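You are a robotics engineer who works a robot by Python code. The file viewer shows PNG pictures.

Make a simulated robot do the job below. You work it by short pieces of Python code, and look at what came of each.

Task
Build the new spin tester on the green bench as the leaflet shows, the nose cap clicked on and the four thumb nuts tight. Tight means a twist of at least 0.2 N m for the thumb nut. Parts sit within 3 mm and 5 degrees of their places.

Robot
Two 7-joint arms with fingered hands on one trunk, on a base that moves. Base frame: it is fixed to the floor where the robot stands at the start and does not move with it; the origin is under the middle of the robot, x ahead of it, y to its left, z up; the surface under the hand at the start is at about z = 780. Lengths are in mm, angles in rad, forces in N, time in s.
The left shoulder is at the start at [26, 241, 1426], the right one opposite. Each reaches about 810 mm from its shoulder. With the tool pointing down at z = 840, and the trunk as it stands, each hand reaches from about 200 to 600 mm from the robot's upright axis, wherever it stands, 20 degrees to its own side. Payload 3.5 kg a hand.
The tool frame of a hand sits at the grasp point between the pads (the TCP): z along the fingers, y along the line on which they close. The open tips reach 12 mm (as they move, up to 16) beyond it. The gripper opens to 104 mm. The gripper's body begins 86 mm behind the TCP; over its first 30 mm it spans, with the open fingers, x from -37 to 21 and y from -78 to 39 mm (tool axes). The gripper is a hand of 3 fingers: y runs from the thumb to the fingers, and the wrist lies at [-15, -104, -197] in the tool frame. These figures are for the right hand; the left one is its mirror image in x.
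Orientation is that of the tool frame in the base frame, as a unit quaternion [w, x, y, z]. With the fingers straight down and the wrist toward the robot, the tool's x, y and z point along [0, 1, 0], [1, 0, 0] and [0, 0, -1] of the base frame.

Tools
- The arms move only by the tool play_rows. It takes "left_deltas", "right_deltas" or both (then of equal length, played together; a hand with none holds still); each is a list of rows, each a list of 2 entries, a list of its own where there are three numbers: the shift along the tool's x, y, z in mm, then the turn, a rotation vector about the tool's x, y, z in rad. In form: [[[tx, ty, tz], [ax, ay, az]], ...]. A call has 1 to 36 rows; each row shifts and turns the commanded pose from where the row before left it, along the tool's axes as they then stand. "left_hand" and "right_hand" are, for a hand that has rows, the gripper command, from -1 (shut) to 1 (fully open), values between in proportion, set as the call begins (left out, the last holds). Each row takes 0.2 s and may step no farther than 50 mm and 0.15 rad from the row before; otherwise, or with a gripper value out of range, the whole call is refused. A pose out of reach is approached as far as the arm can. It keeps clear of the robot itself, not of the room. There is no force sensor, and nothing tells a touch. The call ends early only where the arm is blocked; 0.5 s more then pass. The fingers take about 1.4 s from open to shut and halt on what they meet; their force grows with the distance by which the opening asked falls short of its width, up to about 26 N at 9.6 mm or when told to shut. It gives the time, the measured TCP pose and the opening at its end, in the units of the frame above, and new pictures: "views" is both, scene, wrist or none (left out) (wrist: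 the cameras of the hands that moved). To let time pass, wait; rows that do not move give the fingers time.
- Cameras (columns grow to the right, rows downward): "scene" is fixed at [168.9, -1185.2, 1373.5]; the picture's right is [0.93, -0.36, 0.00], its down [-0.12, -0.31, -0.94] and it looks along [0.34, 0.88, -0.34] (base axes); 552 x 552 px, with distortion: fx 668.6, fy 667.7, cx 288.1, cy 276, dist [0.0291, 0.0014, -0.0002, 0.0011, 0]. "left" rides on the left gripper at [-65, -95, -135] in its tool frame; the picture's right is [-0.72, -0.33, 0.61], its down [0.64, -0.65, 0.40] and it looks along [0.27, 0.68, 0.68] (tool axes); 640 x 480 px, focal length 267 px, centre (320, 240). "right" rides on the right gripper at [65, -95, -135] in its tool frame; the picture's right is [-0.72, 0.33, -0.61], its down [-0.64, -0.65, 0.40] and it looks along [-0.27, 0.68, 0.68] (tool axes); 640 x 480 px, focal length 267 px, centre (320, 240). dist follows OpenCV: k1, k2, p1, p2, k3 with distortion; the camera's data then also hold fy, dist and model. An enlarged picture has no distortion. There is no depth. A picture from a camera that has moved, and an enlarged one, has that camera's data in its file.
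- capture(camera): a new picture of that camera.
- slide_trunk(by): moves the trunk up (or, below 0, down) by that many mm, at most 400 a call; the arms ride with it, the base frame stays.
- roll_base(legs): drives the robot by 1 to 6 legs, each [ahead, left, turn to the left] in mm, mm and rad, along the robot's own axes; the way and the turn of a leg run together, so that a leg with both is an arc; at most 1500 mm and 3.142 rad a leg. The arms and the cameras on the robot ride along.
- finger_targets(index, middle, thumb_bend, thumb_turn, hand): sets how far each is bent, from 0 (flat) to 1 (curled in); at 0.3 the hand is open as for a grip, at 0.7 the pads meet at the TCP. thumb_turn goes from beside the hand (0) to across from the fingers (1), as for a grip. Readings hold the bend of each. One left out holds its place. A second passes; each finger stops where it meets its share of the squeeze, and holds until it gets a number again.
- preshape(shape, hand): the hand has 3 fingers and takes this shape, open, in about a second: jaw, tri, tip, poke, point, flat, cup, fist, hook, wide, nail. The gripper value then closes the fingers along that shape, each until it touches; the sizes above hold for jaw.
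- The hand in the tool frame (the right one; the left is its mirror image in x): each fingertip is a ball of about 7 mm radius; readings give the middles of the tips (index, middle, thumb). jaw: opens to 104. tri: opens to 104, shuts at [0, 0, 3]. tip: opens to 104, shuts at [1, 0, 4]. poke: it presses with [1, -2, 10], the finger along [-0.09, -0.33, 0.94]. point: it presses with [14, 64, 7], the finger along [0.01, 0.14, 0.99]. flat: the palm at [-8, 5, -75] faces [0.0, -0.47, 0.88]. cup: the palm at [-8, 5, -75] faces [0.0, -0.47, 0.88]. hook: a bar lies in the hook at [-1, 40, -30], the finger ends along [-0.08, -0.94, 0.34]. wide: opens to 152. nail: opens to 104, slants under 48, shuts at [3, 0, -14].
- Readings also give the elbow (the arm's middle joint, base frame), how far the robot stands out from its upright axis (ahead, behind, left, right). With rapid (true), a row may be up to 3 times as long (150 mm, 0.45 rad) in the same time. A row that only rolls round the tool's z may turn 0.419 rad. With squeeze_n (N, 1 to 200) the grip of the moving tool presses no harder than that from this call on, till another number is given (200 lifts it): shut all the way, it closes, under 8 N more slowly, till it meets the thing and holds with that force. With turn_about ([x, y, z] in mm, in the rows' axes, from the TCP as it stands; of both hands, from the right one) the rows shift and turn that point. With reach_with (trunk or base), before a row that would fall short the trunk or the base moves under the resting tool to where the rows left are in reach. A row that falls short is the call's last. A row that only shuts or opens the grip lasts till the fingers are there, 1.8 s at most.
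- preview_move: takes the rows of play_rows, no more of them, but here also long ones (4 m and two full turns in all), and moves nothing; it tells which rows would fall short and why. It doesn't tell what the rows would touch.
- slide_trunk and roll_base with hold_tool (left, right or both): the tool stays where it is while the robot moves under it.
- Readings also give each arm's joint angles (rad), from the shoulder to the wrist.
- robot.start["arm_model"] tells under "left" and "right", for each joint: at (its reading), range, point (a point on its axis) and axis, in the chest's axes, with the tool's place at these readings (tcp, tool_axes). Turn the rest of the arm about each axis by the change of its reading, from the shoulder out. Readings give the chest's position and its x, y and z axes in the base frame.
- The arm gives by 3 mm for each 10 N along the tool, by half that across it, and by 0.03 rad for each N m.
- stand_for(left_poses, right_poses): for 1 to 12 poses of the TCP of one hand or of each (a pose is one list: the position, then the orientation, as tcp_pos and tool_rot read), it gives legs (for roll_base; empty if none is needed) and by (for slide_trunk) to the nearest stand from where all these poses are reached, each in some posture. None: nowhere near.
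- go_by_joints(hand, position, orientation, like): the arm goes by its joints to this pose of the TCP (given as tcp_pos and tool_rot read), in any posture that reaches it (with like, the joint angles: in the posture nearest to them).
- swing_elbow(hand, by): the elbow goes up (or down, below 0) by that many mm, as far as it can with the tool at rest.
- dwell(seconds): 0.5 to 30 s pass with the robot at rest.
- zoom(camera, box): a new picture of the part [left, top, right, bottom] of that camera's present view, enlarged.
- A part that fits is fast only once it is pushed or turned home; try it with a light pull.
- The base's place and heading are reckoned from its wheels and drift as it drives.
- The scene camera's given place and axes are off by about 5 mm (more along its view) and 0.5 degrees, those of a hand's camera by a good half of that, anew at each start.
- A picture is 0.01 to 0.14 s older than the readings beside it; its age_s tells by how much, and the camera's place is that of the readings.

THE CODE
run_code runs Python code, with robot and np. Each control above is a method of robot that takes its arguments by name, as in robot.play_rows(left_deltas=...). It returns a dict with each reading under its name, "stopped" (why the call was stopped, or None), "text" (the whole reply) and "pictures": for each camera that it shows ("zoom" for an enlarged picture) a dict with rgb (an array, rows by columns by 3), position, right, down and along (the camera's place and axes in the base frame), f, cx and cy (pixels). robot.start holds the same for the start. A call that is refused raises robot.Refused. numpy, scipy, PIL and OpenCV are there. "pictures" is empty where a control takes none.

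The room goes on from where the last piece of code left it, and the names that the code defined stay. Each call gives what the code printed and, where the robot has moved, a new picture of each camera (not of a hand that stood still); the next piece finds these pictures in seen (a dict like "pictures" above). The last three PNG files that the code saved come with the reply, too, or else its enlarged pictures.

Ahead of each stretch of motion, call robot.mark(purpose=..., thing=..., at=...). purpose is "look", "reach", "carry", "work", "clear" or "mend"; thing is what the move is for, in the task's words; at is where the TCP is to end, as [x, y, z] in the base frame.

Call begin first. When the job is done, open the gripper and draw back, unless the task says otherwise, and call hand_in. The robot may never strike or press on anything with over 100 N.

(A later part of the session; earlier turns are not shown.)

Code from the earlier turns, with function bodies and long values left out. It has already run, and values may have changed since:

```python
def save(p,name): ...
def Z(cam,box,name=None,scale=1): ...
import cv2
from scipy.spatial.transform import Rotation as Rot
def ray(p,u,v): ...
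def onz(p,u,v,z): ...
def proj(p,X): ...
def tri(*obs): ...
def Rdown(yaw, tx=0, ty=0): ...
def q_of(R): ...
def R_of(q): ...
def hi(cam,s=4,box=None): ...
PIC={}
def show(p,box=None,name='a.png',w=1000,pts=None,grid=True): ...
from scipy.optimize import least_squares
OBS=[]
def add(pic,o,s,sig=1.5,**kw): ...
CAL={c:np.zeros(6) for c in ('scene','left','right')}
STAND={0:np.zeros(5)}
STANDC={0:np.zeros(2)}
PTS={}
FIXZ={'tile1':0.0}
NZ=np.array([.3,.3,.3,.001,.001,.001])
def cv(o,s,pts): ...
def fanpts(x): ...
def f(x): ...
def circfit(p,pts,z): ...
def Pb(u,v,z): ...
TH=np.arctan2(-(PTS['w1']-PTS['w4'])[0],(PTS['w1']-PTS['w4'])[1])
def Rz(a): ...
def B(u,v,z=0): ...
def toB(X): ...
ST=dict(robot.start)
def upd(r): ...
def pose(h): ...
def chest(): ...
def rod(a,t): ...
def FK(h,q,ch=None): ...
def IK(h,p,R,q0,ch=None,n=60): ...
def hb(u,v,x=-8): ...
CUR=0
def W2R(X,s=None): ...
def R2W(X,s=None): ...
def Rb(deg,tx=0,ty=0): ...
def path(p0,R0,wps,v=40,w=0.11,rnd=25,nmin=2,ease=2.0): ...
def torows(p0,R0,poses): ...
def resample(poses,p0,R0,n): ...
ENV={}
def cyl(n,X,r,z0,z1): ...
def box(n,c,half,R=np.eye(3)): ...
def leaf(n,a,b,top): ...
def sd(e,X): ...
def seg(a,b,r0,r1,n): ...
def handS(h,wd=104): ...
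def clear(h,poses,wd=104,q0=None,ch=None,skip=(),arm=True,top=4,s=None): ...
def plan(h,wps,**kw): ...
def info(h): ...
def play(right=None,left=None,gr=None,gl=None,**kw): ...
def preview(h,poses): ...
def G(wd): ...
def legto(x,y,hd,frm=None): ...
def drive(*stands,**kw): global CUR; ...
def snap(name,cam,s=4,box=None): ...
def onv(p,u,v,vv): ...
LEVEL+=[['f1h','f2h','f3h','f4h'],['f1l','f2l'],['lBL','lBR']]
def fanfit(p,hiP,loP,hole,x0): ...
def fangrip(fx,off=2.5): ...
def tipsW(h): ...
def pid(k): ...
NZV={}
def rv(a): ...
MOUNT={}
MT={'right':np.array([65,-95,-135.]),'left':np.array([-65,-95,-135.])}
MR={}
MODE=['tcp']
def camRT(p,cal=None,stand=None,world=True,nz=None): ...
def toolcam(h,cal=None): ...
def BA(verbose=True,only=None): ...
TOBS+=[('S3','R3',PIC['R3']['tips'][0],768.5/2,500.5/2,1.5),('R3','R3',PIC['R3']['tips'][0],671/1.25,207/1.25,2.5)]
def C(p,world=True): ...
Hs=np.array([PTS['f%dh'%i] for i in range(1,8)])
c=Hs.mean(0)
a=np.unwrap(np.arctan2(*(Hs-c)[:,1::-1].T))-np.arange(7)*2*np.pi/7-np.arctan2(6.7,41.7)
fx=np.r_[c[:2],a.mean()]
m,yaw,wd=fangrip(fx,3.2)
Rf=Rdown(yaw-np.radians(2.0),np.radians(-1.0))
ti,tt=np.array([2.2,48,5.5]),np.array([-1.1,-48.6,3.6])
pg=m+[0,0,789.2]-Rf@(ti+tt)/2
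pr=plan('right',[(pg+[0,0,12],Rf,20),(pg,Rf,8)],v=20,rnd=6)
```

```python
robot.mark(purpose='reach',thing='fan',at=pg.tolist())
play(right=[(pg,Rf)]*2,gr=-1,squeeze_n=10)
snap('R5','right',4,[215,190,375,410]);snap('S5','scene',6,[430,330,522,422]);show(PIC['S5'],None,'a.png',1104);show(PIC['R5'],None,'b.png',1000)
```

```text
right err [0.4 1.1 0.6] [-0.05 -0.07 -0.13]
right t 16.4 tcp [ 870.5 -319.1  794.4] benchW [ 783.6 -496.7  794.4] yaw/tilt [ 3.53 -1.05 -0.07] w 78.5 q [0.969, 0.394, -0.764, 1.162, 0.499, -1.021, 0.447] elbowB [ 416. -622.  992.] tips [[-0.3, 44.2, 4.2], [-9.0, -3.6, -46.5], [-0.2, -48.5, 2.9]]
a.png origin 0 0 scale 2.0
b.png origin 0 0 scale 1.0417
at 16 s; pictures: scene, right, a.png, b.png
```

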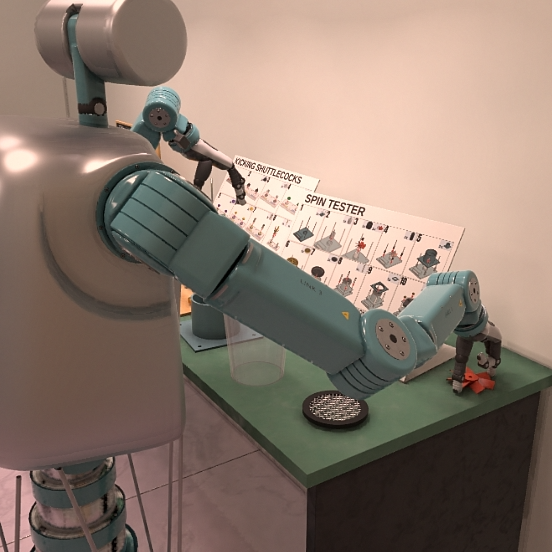

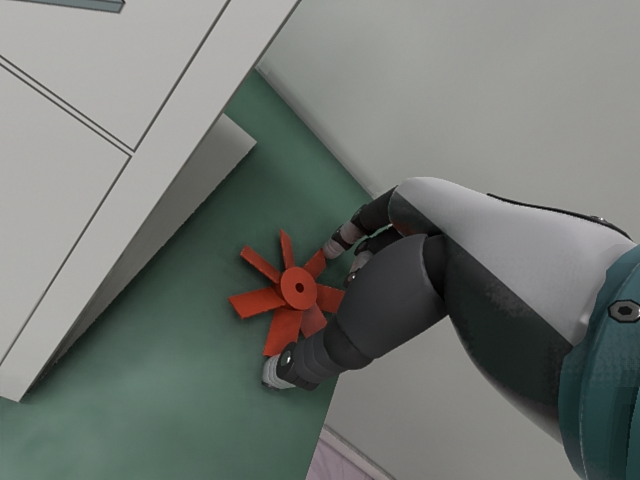

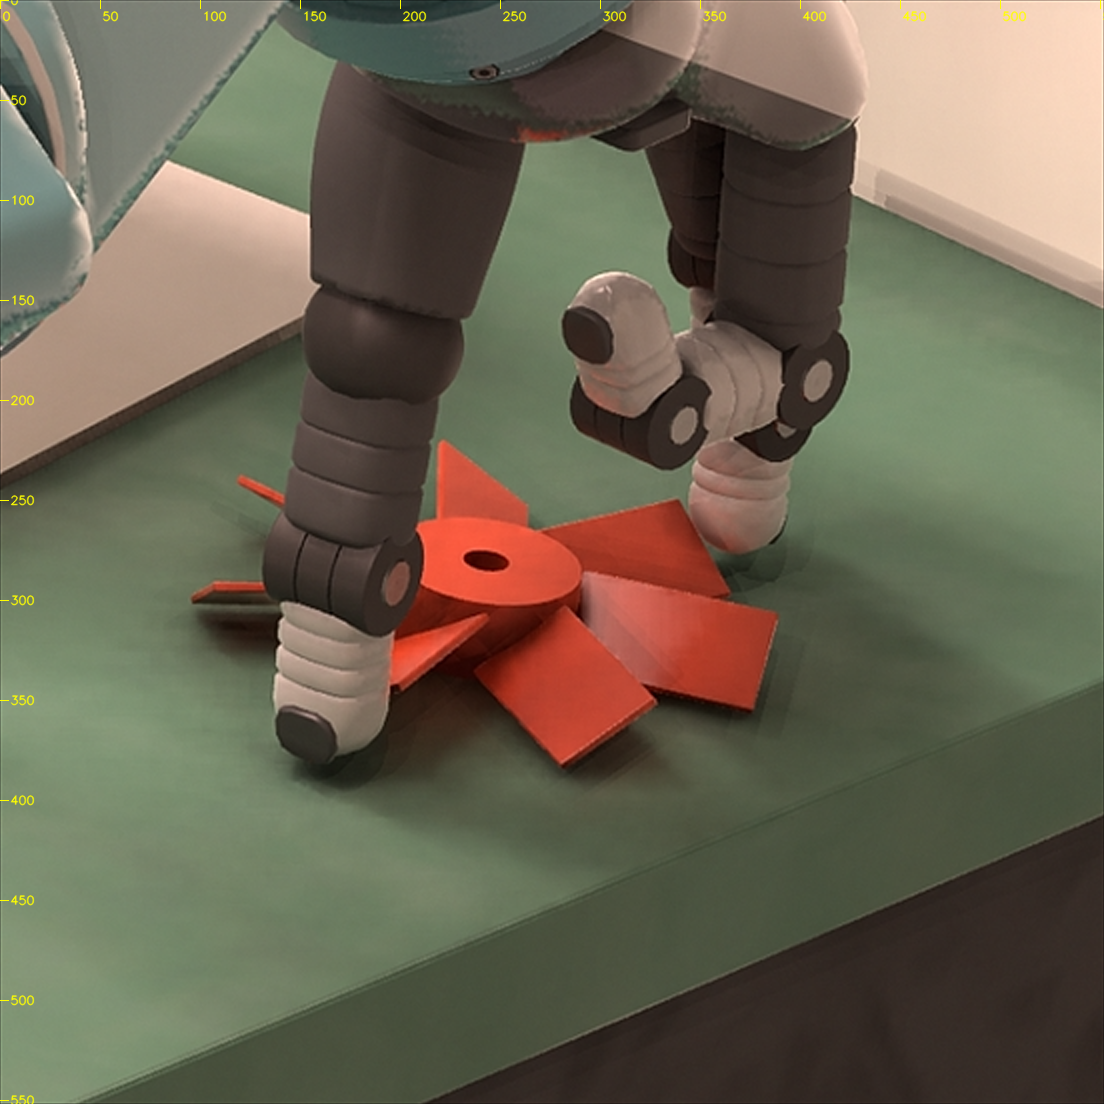

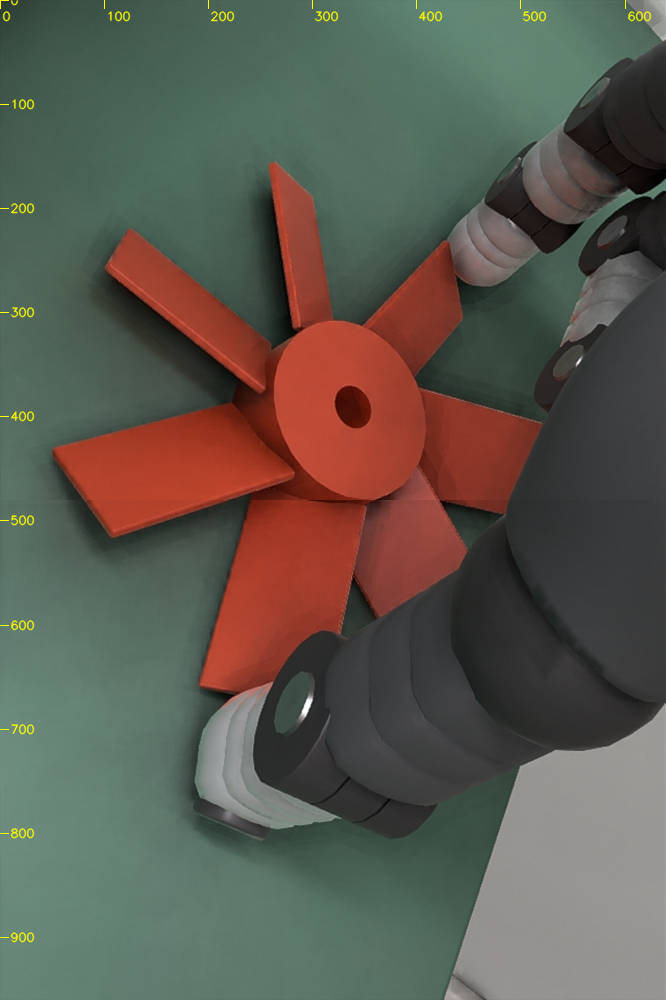

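```python
p0,R0_=pose('right');pc=W2R(B(600,-490,1030))
robot.mark(purpose='carry',thing='fan',at=pc.tolist())
pr=plan('right',[(p0+[0,0,25],R0_,10),(p0+[-30,-5,110],R0_,25),(pc,Rb(4,-1),35)],v=30,rnd=25)
clear('right',pr,80)
play(right=pr)
snap('R6','right',4,[215,190,375,410]);show(PIC['R6'],None,'b.png',1000)
```

```text
right clear: [('table', 5, 'finger', 0), ('leafS', 44, 'cam', 0), ('wall', 102, 'finger', 0), ('screen', 158, 'cam', 0)] ('ikerr 0.1', 'q', [1.05, 0.67, -0.54, 2.24, 0.8, -1.93, 0.82], 'elbow', [400.0, -702.0, 1041.0])
right err [ 0.7 -1.2  1.2] [-0.24  0.07  0.01]
right t 19.8 tcp [ 690.3 -352.3 1031.2] benchW [ 600.5 -491.3 1031.2] yaw/tilt [ 4.01 -0.87 -0.21] w 0.1 q [1.141, 0.78, -0.67, 2.243, 0.885, -1.831, 0.902] elbowB [ 395. -725. 1067.] tips [[2.1, 3.2, 4.2], [-9.0, -3.6, -46.5], [-0.2, -7.9, 2.5]]
b.png origin 0 0 scale 1.0417
at 20 s; pictures: scene, right, b.png
```

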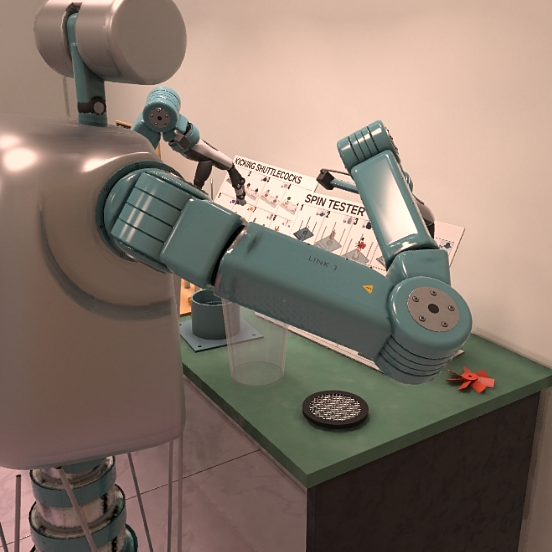

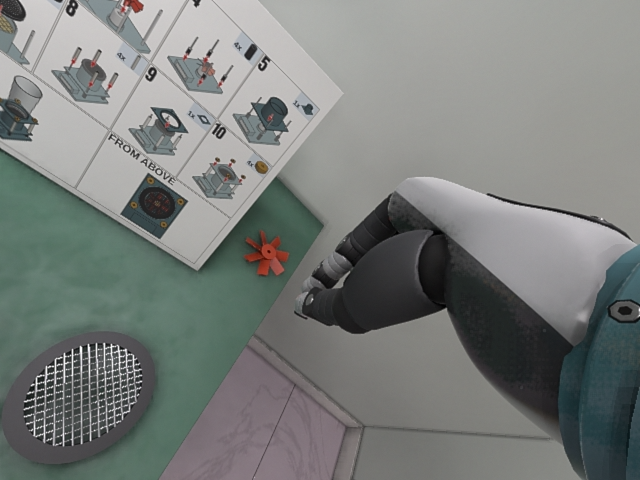

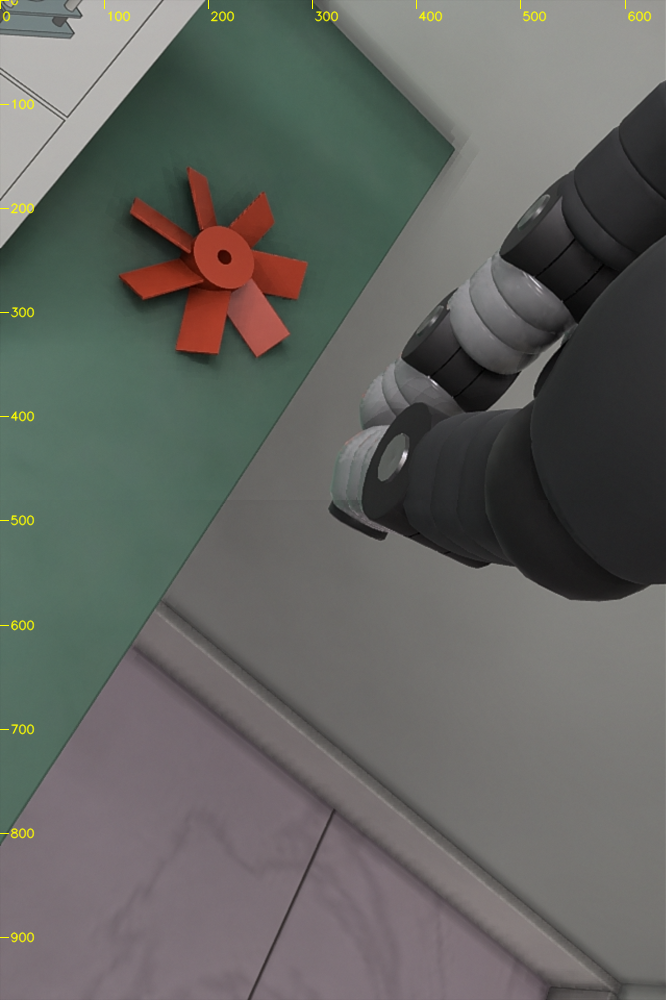

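```python
snap('S6','scene',6,[425,338,517,430]);snap('R6f','right',6,[214,214,320,294])
def redmask(P):
    a=P['rgb'].astype(float);return cv2.GaussianBlur(np.clip(((a[...,0]-a[...,1])/(a[...,0]+a[...,1]+10)-0.03)/0.2,0,1),(0,0),1.0)
def fanpolys(c,R):
    out=[]
    for k in range(7):
        a=k*2*np.pi/7;er=np.array([np.cos(a),np.sin(a),0]);et=np.array([-np.sin(a),np.cos(a),0]);V=[]
        for r in (11,41.7):
            for t,z in ((6.7,-1.65),(-6.7,-10.85),(7.4,-2.6),(-6.0,-11.8)):V.append(r*er+t*et+[0,0,z])
        out.append(np.array(V)@R.T+c)
    a=np.linspace(0,2*np.pi,32);out.append(np.vstack([np.c_[14*np.cos(a),14*np.sin(a),0*a+z] for z in (0,-12)])@R.T+c)
    return out
def render(P,polys,roi,ss=3):
    x0,y0,x1,y1=roi;m=np.zeros(((y1-y0)*ss,(x1-x0)*ss),np.uint8)
    for V in polys:
        q=((proj(P,V)-[x0,y0])*ss-.5).astype(np.float32);cv2.fillConvexPoly(m,(cv2.convexHull(q)[:,0]*16).round().astype(np.int32),255,cv2.LINE_8,4)
    return cv2.GaussianBlur(cv2.resize(m,(x1-x0,y1-y0),interpolation=cv2.INTER_AREA).astype(float)/255,(0,0),1.0)
from scipy.optimize import minimize
def fanauto(P,x0,z=792.3):
    M=redmask(P);q=proj(P,np.vstack(fanpolys(np.r_[x0[:2],z],Rz(x0[2]))));H,W=M.shape
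    roi=[max(0,int(q[:,0].min())-50),max(0,int(q[:,1].min())-50),min(W,int(q[:,0].max())+50),min(H,int(q[:,1].max())+50)];M=M[roi[1]:roi[3],roi[0]:roi[2]]
    x=np.array(x0,float)*[1,1,40]
    for sg in (8,3,0.5):
        f=lambda x:(cv2.GaussianBlur(render(P,fanpolys(np.r_[x[:2],z],Rz(x[2]/40)),roi)-M,(0,0),sg)).ravel()
        x=least_squares(f,x,jac=lambda x:np.array([(f(x+d)-f(x-d))/.4 for d in np.eye(3)*.2]).T,max_nfev=12).x
    return x/[1,1,40]
for k_ in ('R3','R2f','Sfan'):print(k_,fanauto(C(k_),fx)*[1,1,57.3])
for k_ in ('R6f','S6'):
    f2=fanauto(C(k_),fx+[-3,1,0]);print(k_,f2*[1,1,57.3])
    show(PIC[k_],[80,60,500,440],k_+'.png',700,[proj(C(k_),V[4:6]) for V in fanpolys(np.r_[f2[:2],792.3],Rz(f2[2]))[:7]])
```

```text
R3 [ 868.57 -304.56 -101.14]
R2f [ 868.48 -304.7  -101.23]
Sfan [ 868.51 -304.56 -101.47]
R6f [ 867.94 -301.89  -93.72]
R6f.png origin 80 60 scale 1.6667
S6 [ 867.41 -302.55  -94.17]
S6.png origin 80 60 scale 1.6667
at 20 s; pictures: R6f.png, S6.png
```

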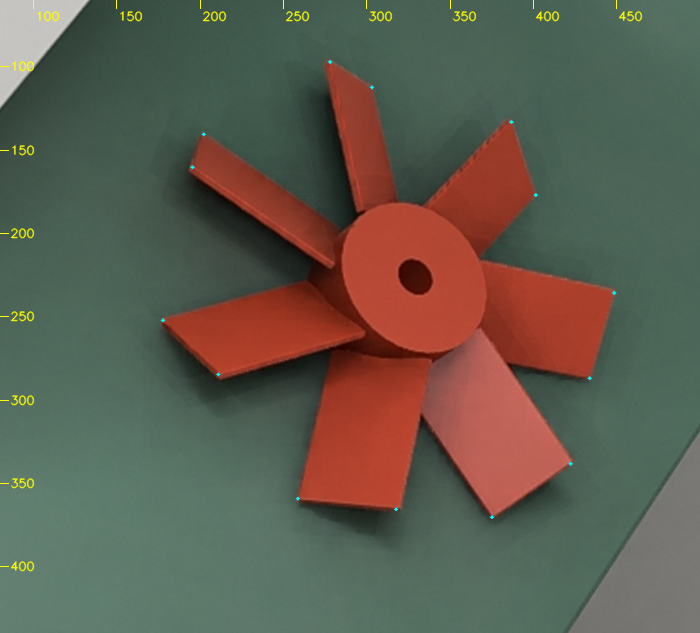

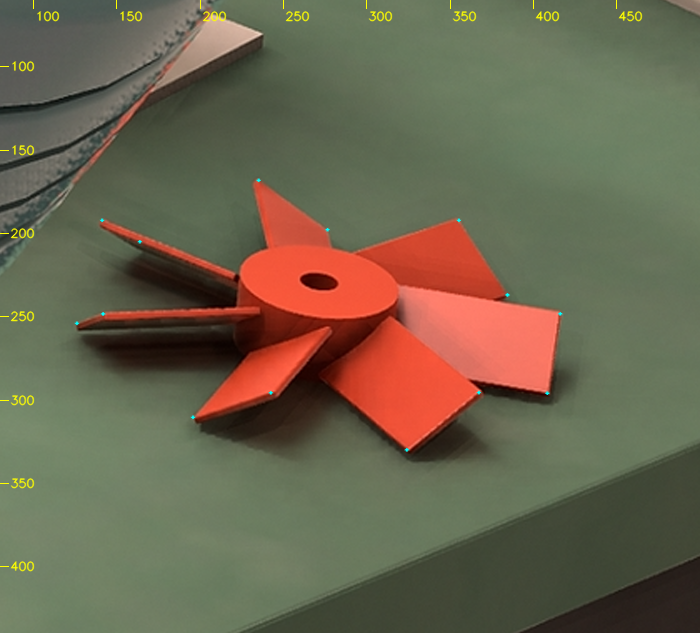

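```python
fx=np.array([867.7,-302.3,np.radians(-93.8)])
def fangrip(fx,offs):
    c=np.r_[fx[:2],0];P=[]
    for k,off in zip((6,2),offs):
        a=fx[2]+k*2*np.pi/7;P.append(c+48.7*np.array([np.cos(a),np.sin(a),0])+off*np.array([-np.sin(a),np.cos(a),0]))
    P=[W2R(x) for x in P];d=P[1]-P[0];return (P[0]+P[1])/2,np.arctan2(d[1],d[0]),np.linalg.norm(d)-14
m,yaw,wd=fangrip(fx,(3.8,5.2))
ti,tt=np.array([1.5,47.5,5.0]),np.array([-0.6,-49.5,3.0])
Rf=Rdown(yaw-np.arctan2(2.1,97),np.radians(-1.2));print(Rf@ti,Rf@tt)
pg=m+[0,0,787.3]-Rf@(ti+tt)/2;print(pg,np.degrees(yaw))
robot.mark(purpose='mend',thing='fan',at=pg.tolist())
pr=plan('right',[(pg+[-35,-12,100],Rf),(pg+[0,0,35],Rf,30),(pg+[0,0,14],Rf,15)],rnd=35)
clear('right',pr)
play(right=pr,gr=G(92))
def fanoffs():
    T=tipsW('right')
    for k,t in ((6,T[2]),(2,T[0])):
        a=fx[2]+k*2*np.pi/7;d=t[:2]-fx[:2];print('radial %.1f tangential %.1f z %.1f'%(d@[np.cos(a),np.sin(a)],d@[-np.sin(a),np.cos(a)],t[2]))
fanoffs()
snap('R7','right',4,[210,190,370,410]);print(fanauto(C('R7'),fx)*[1,1,57.3])
```

```text
[42.32 21.83 -4.  ] [-44.36 -21.8   -4.04]
[ 871.03 -316.18  791.32] 26.720437022972728
right clear: [('table', 13, 'finger', 10), ('leafS', 60, 'cam', 10), ('wall', 96, 'finger', 9), ('screen', 160, 'finger', 5)] ('ikerr 0.0', 'q', [1.03, 0.45, -0.86, 1.15, 0.7, -0.95, 0.28], 'elbow', [423.0, -638.0, 1010.0])
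right err [-1.5  0.4  0.1] [ 0.37  0.12 -0.15]
right t 22.3 tcp [ 869.5 -315.8  805.4] benchW [ 783.3 -493.3  805.4] yaw/tilt [12.75 -1.25  0.38] w 92.5 q [1.033, 0.452, -0.867, 1.143, 0.71, -0.944, 0.281] elbowB [ 423. -636. 1011.] tips [[-0.2, 53.5, 4.1], [-9.0, -3.6, -46.5], [-0.5, -54.0, 2.9]]
radial 54.8 tangential 1.6 z 801.3
radial 54.2 tangential 6.0 z 802.5
[ 867.89 -302.81  -93.83]
at 22 s; pictures: scene, right, 162_zoom.png, 163_zoom.png
```

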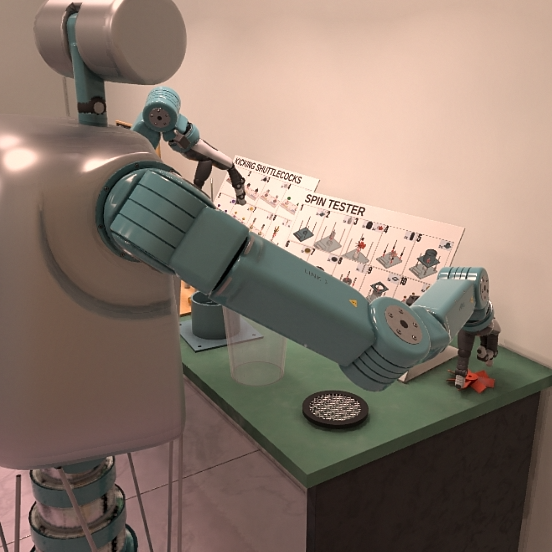

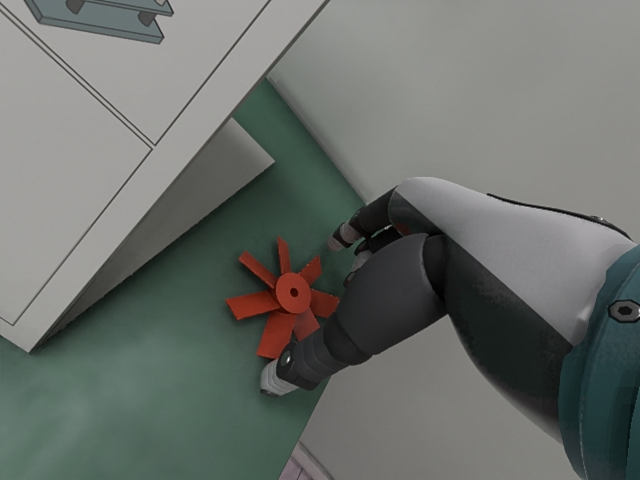

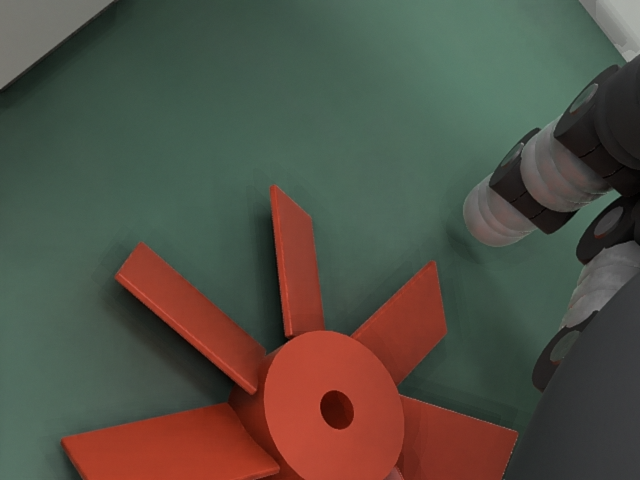

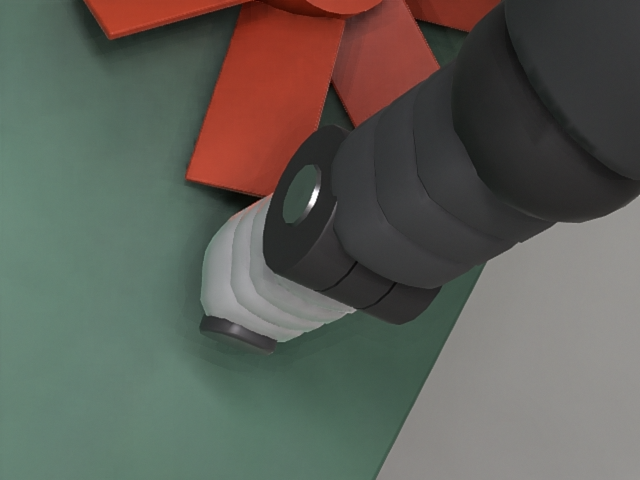

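```python
Rf2=Rz(np.radians(1.2))@Rf
play(right=plan('right',[(pg+[0,0,-0.3],Rf2)],v=6))
fanoffs()
snap('S8','scene',6,[430,330,522,422]);show(PIC['S8'],[80,180,460,420],'a.png',1000)
```

```text
right err [ 0.1 -0.  -0.8] [ 0.    0.2  -0.18]
right t 23.7 tcp [ 871.1 -316.2  790.2] benchW [ 784.8 -494.   790.2] yaw/tilt [13.93 -1.02  0.09] w 92.5 q [1.03, 0.436, -0.873, 1.091, 0.728, -0.904, 0.232] elbowB [ 423. -631. 1008.] tips [[-0.2, 53.5, 4.1], [-9.0, -3.6, -46.5], [-0.5, -54.0, 2.9]]
radial 53.9 tangential 3.9 z 786.3
radial 55.3 tangential 6.4 z 787.1
a.png origin 80 180 scale 2.6316
at 24 s; pictures: scene, right, a.png
```

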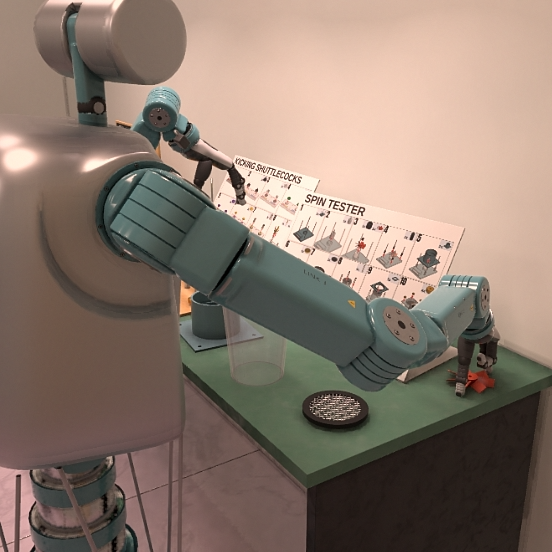

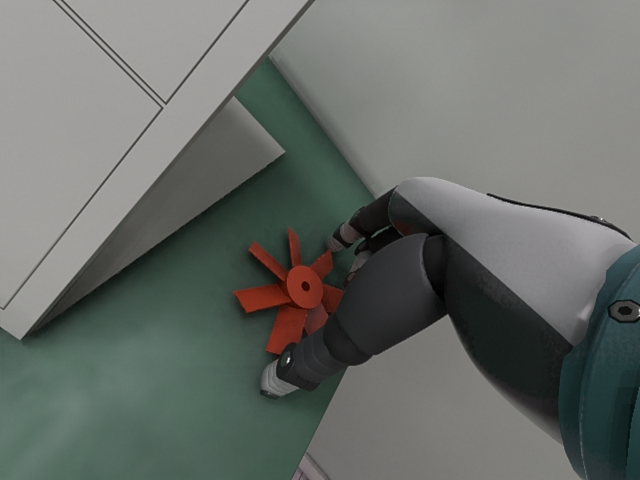

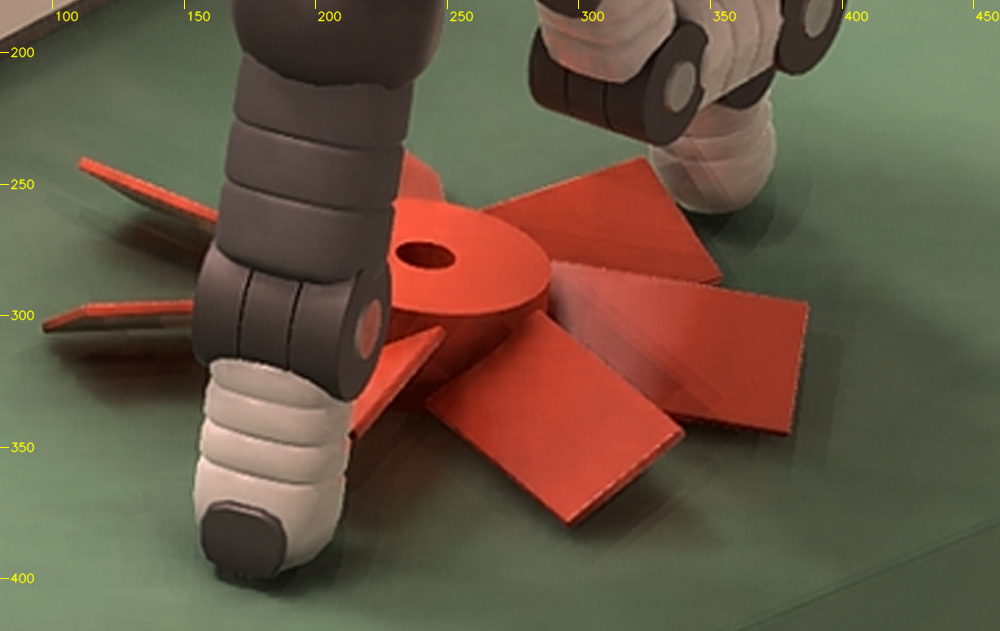

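```python
Z0=[[0,0,0],[0,0,0]]
def hold(h,g,n=1,**kw):
    r=upd(robot.play_rows(**{h+'_deltas':[Z0]*n,h+'_hand':float(g)},**kw));info(h);return r
hold('right',-1,2,squeeze_n=10);fanoffs()
snap('R8','right',4,[215,190,375,410]);show(PIC['R8'],None,'a.png',800)
p0,R0_=pose('right')
robot.mark(purpose='carry',thing='fan',at=pc.tolist())
play(right=plan('right',[(p0+[0,0,12],R0_)],v=4))
snap('R9','right',4,[215,190,375,410]);show(PIC['R9'],None,'b.png',800)
snap('S9','scene',6,[430,330,522,422]);show(PIC['S9'],[80,140,460,420],'c.png',900)
```

```text
right t 25.5 tcp [ 872.4 -314.7  790.8] benchW [ 786.4 -492.8  790.8] yaw/tilt [14.5  -1.1  -0.27] w 77.0 q [1.033, 0.435, -0.876, 1.087, 0.73, -0.906, 0.222] elbowB [ 423. -633. 1011.] tips [[-0.1, 42.0, 3.4], [-8.9, -2.8, -54.6], [-0.3, -48.0, 3.7]]
radial 46.1 tangential 4.5 z 786.2
radial 45.7 tangential 4.6 z 788.2
a.png origin 0 0 scale 0.8333
right err [ 0.5 -0.9  0.2] [ 0.14 -0.22  0.  ]
right t 26.8 tcp [ 872.9 -315.6  803. ] benchW [ 786.7 -493.8  803. ] yaw/tilt [14.5  -1.36 -0.24] w 76.2 q [1.04, 0.447, -0.869, 1.121, 0.73, -0.93, 0.232] elbowB [ 423. -633. 1009.] tips [[-0.1, 42.0, 3.4], [-9.1, -1.8, -58.6], [-0.2, -46.8, 3.3]]
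b.png origin 0 0 scale 0.8333
c.png origin 80 140 scale 2.3684
at 27 s; pictures: scene, right, a.png, b.png, c.png
```

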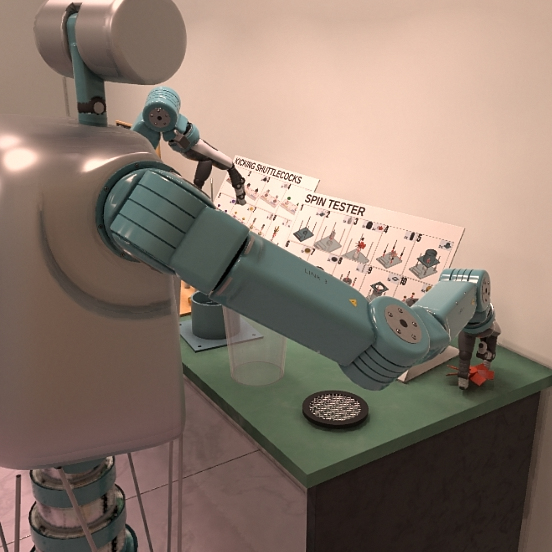

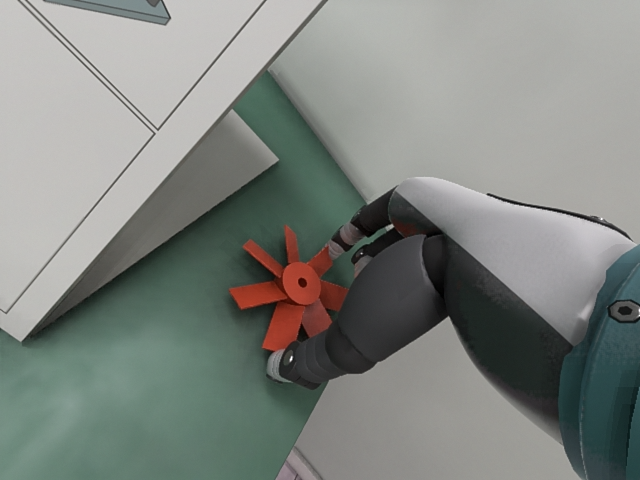

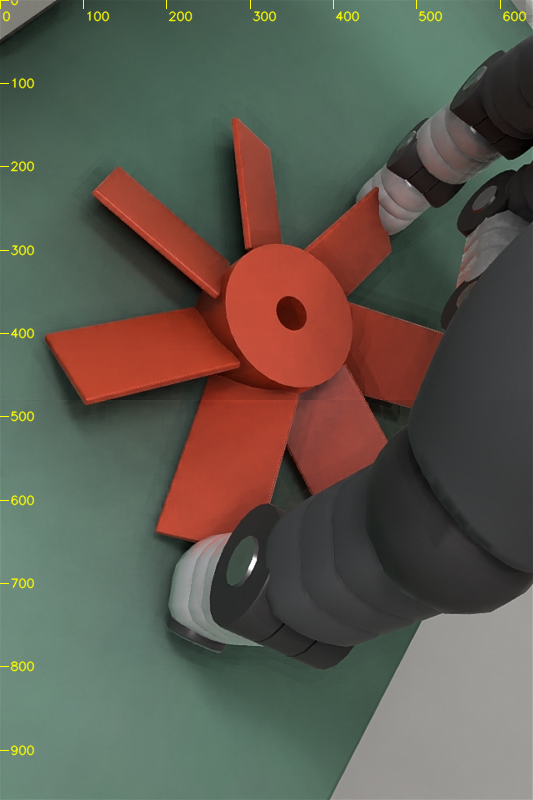

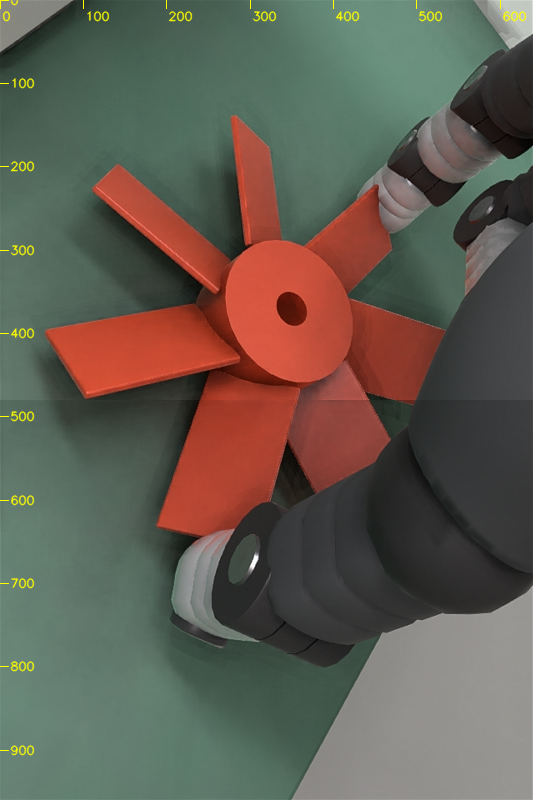

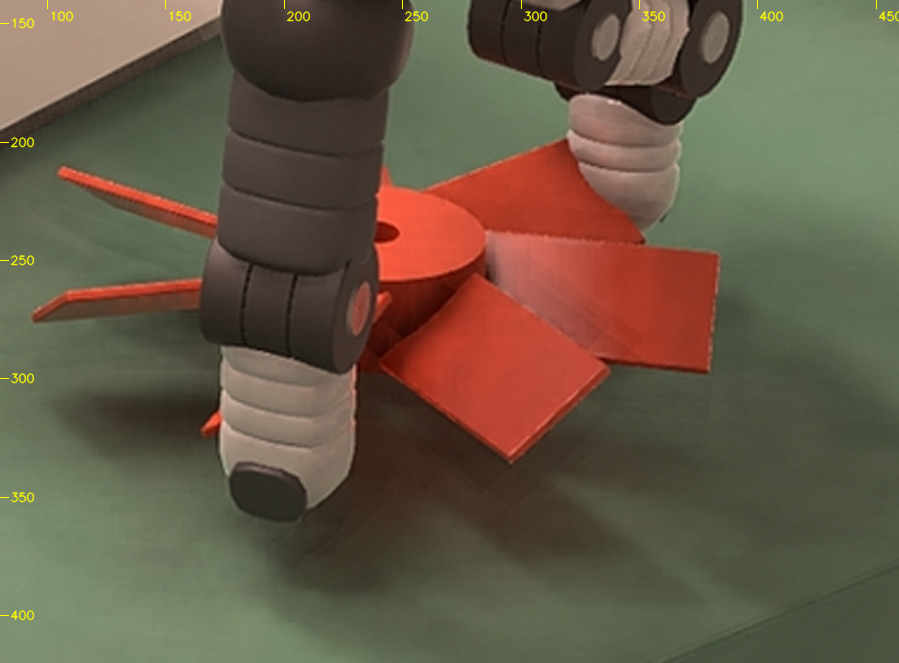

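```python
def TCam(p):
    if isinstance(p,str): p=PIC[p]
    R,t=toolcam(p['cam']);q=dict(p);q.update(position=t,right=R[:,0],down=R[:,1],along=R[:,2]);return q
FL=np.diag([1,-1,-1.])
def fan6(P,picks,x0):
    # picks: name->(u,v); pose in tool frame (z flipped up)
    def model(x):
        R=FL@rv(np.r_[x[3:5],0])@Rz(x[5]);out={'H':np.zeros(3)}
        for k in range(7):
            a=k*2*np.pi/7;er=np.array([np.cos(a),np.sin(a),0]);et=np.array([-np.sin(a),np.cos(a),0])
            out['%dh'%(k+1)]=41.7*er+6.7*et+[0,0,-1.65];out['%dl'%(k+1)]=41.7*er-6.7*et+[0,0,-10.85]
        return {n:R@v+x[:3] for n,v in out.items()},R
    f=lambda x:np.concatenate([proj(P,model(x)[0][n])-uv for n,uv in picks.items()])
    s=least_squares(f,x0);M,R=model(s.x);print('hub top',s.x[:3],'axis',R[:,2].round(3),'tilt',np.degrees(np.arccos(-R[2,2])).round(1),'res',np.abs(s.fun).max().round(1));return s.x,R
def pk(o,s,**kw): return {n.lstrip('_'):cv(o,s,[v])[0] for n,v in kw.items()}
x6=np.array([9,-2,-2,0,0,np.radians(-94-25-90)])
x6,R6=fan6(TCam('R8'),pk((0,0),.8333,H=(291,313),_3h=(376,187),_3l=(391,252),_4h=(236,118),_4l=(270,149),_5h=(95,192),_5l=(120,168),_6h=(86,400),_6l=(46,336),_7l=(157,530)),x6)
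x6,R6=fan6(TCam('R9'),pk((0,0),.8333,H=(292,308),_3h=(376,184),_3l=(392,250),_4h=(235,115),_4l=(269,146),_5h=(94,188),_5l=(119,165),_6h=(86,394),_6l=(46,331),_7l=(158,525)),x6)
p,R=pose('right');print(R@R6[:,2])
pts=[proj(C('S9'),R2W(V@R.T+p)[4:6]) for V in fanpolys(x6[:3],R6)[:7]]
show(PIC['S9'],[80,140,460,420],'c.png',900,pts)
```

```text
hub top [12.24 -1.33 -1.6 ] axis [ 0.05  0.   -1.  ] tilt 2.9 res 3.0
hub top [12.9  -0.92 -2.34] axis [ 0.06  0.01 -1.  ] tilt 3.7 res 2.9
[-0.04  0.06  1.  ]
c.png origin 80 140 scale 2.3684
at 27 s; pictures: c.png
```

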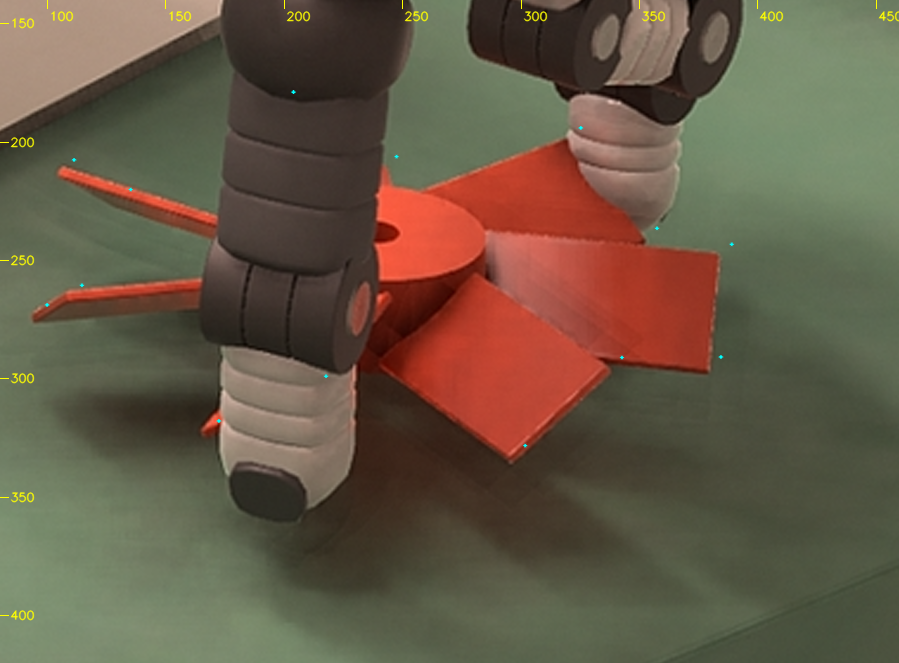

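```python
upd(robot.dwell(seconds=2));info('right')
snap('R10','right',4,[215,190,375,410]);show(PIC['R10'],None,'b.png',800)
def shift(a,b,pts,w=22):
    A=cv2.cvtColor(PIC[a]['rgb'],cv2.COLOR_RGB2GRAY);Bm=cv2.cvtColor(PIC[b]['rgb'],cv2.COLOR_RGB2GRAY)
    A=(redmask(PIC[a])*255).astype(np.uint8);Bm=(redmask(PIC[b])*255).astype(np.uint8)
    q,st,_=cv2.calcOpticalFlowPyrLK(A,Bm,np.float32(pts).reshape(-1,1,2),None,winSize=(2*w+1,)*2,maxLevel=2);return q[:,0]-np.float32(pts)
FP=pk((0,0),.8333,_3h=(376,184),_4h=(235,115),_5h=(94,188),_6h=(86,394),_6l=(46,331),_7l=(158,525))
print(shift('R9','R10',list(FP.values())))
```

```text
right t 28.8 tcp [ 872.9 -315.7  802.7] benchW [ 786.7 -493.9  802.7] yaw/tilt [14.5  -1.36 -0.24] w 76.2 q [1.04, 0.447, -0.869, 1.119, 0.73, -0.93, 0.23] elbowB [ 424. -634. 1013.] tips [[-0.1, 42.0, 3.4], [-9.1, -1.8, -58.6], [-0.2, -46.8, 3.3]]
b.png origin 0 0 scale 0.8333
[[-0.    0.  ]
 [ 0.03 -0.05]
 [ 0.07 -0.05]
 [ 0.06 -0.02]
 [-0.01 -0.05]
 [ 0.02 -0.02]]
at 29 s; pictures: scene, b.png
```

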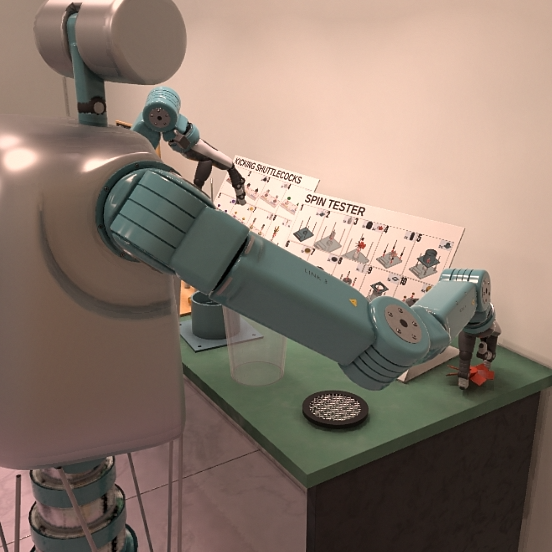

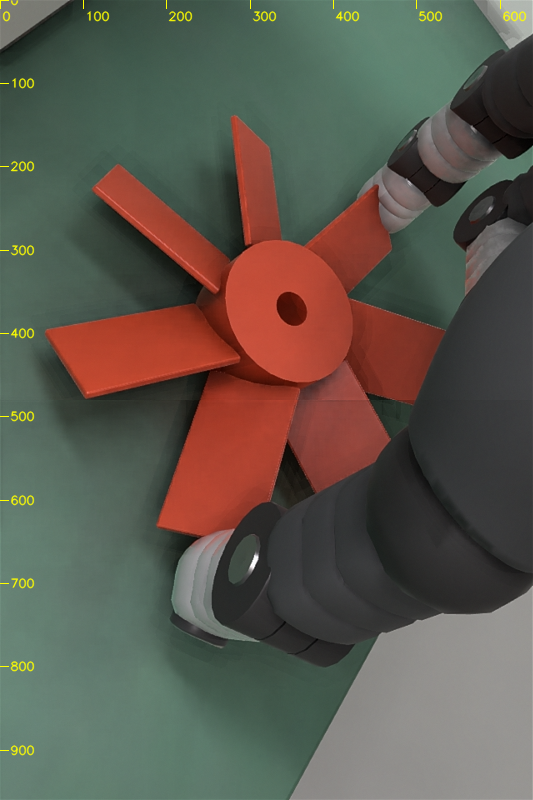

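```python
p0,R0_=pose('right');pc=W2R(B(600,-490,1030))
robot.mark(purpose='carry',thing='fan',at=pc.tolist())
pr=plan('right',[(p0+[-20,-5,90],R0_,25),(pc,Rb(8,-1),32)],v=30,rnd=30,ease=3)
clear('right',pr,80)
play(right=pr)
def bodyS(held=None):
    S=[];N=[]
    for h in ('left','right'):
        p,R=pose(h);s,n=handS(h,ST[h+'_width']);S.append(np.c_[s[:,:3]@R.T+p,s[:,3]]);N+=[h[0]+x for x in n]
        _,_,pts,_=FK(h,ST[h+'_joint angles']);A=np.vstack([seg(pts[1],pts[3],60,62,6),seg(pts[3],pts[5],62,48,7)]);S.append(A);N+=[h[0]+'arm']*len(A)
        if held and h in held: s=np.array(held[h],float);S.append(np.c_[s[:,:3]@R.T+p,s[:,3]]);N+=[h[0]+'held']*len(s)
    x,y,hd=ST['robot x, y, heading']
    T=np.array([[a,b,z,80] for a,b in ((60,95),(60,-95),(70,0),(-60,95),(-60,-95)) for z in (ST['chest position'][2]-320,)]+[[150,0,770,12],[140,70,770,10],[140,-70,770,10]],float)
    T[:,:3]=T[:,:3]@Rz(hd).T+[x,y,0];S.append(T);N+=['torso']*len(T)
    S=np.vstack(S);S[:,:3]=(S[:,:3]-[x,y,0])@Rz(hd);return S,N
def drivecheck(*stands,held=None,top=6,skip=()):
    S,N=bodyS(held);x,y,hd=ST['robot x, y, heading'];c=toB(R2W([x,y,0]));cur=[c[0],c[1],hd+STAND[CUR][2]-TH];best={}
    for u,v,deg in stands:
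        a,l,d=legto(u,v,np.radians(deg),cur)
        for t in np.linspace(0,1,25):
            xy=np.array(cur[:2])+Rz(cur[2]+d*t/2)[:2,:2]@np.array([a,l])*t*np.sinc(d*t/2/np.pi);X=S[:,:3]@Rz(cur[2]+d*t).T+np.r_[xy,0]
            for n,e in ENV.items():
                if n in skip:continue
                dd=sd(e,X)-S[:,3];j=dd.argmin()
                if n not in best or dd[j]<best[n][0]:best[n]=(round(float(dd[j])),N[j],xy.round().tolist())
        cur=[u,v,np.radians(deg)]
    print(sorted(best.items(),key=lambda a:a[1][0])[:top])
drivecheck((110,-150,-20),(150,600,-25));drivecheck((150,600,-25))
```

```text
right clear: [('table', 14, 'finger', 0), ('leafS', 57, 'finger', 6), ('wall', 99, 'finger', 0), ('screen', 161, 'cam', 0)] ('ikerr 0.1', 'q', [1.14, 0.8, -0.66, 2.24, 0.92, -1.78, 0.85], 'elbow', [392.0, -730.0, 1070.0])
right err [1.1 0.5 0.5] [ 0.21  0.13 -0.11]
right t 32.1 tcp [ 690.7 -350.6 1030.5] benchW [ 601.2 -489.8 1030.5] yaw/tilt [ 7.89 -0.95  0.24] w 0.0 q [1.141, 0.794, -0.663, 2.234, 0.923, -1.784, 0.848] elbowB [ 394. -726. 1069.] tips [[0.9, 3.7, 4.6], [-9.5, -2.6, -46.9], [0.4, -8.3, 3.4]]
[('tube', (50, 'rfinger', [120.0, 194.0])), ('leafS', (59, 'lfinger', [110.0, -119.0])), ('table', (60, 'torso', [150.0, 600.0])), ('feathers', (63, 'larm', [122.0, 225.0])), ('w1', (107, 'larm', [112.0, -25.0])), ('w2', (109, 'larm', [111.0, -87.0]))]
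[('tube', (50, 'rfinger', [84.0, 86.0])), ('table', (60, 'torso', [150.0, 600.0])), ('feathers', (96, 'lfinger', [87.0, 197.0])), ('rodFR', (119, 'lfinger', [141.0, 564.0])), ('rodFL', (120, 'lfinger', [150.0, 600.0])), ('leafS', (122, 'lfinger', [118.0, -283.0]))]
at 32 s; pictures: scene, right
```

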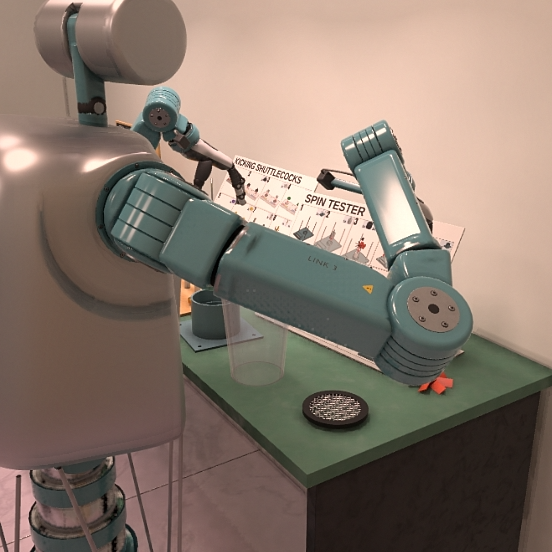

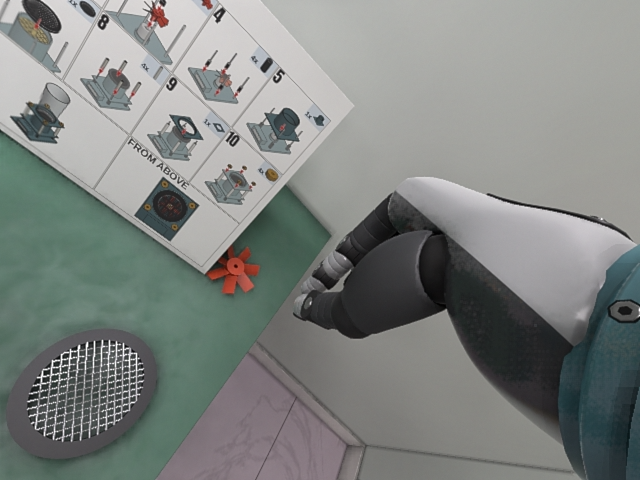

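```python
snap('R11','right',6,[180,225,286,305]);snap('S11','scene',6,[385,335,477,427]);snap('R11w','right',3,[107,80,320,400])
show(PIC['R11'],None,'a.png',1100,[proj(C('R11'),PTS['lBR'])]);show(PIC['S11'],None,'b.png',1104,[proj(C('S11'),PTS['lBR'])]);show(PIC['R11w'],None,'c.png',900,[proj(C('R11w'),PTS[n]) for n in ('lBR','p1','p2','p3','p4','lTR')])
print(toB(PTS['lBR']),toB(PTS['lTR']),toB(PTS['lBL']),toB(PTS['lfoot']))
```

```text
a.png origin 0 0 scale 1.7188
b.png origin 0 0 scale 2.0
c.png origin 0 0 scale 0.9375
[ 677.1  -423.97  784.46] [ 824.99 -402.05 1042.48] [612.59 -10.94 784.48] [800.09  17.86 782.04]
at 32 s; pictures: a.png, b.png, c.png
```

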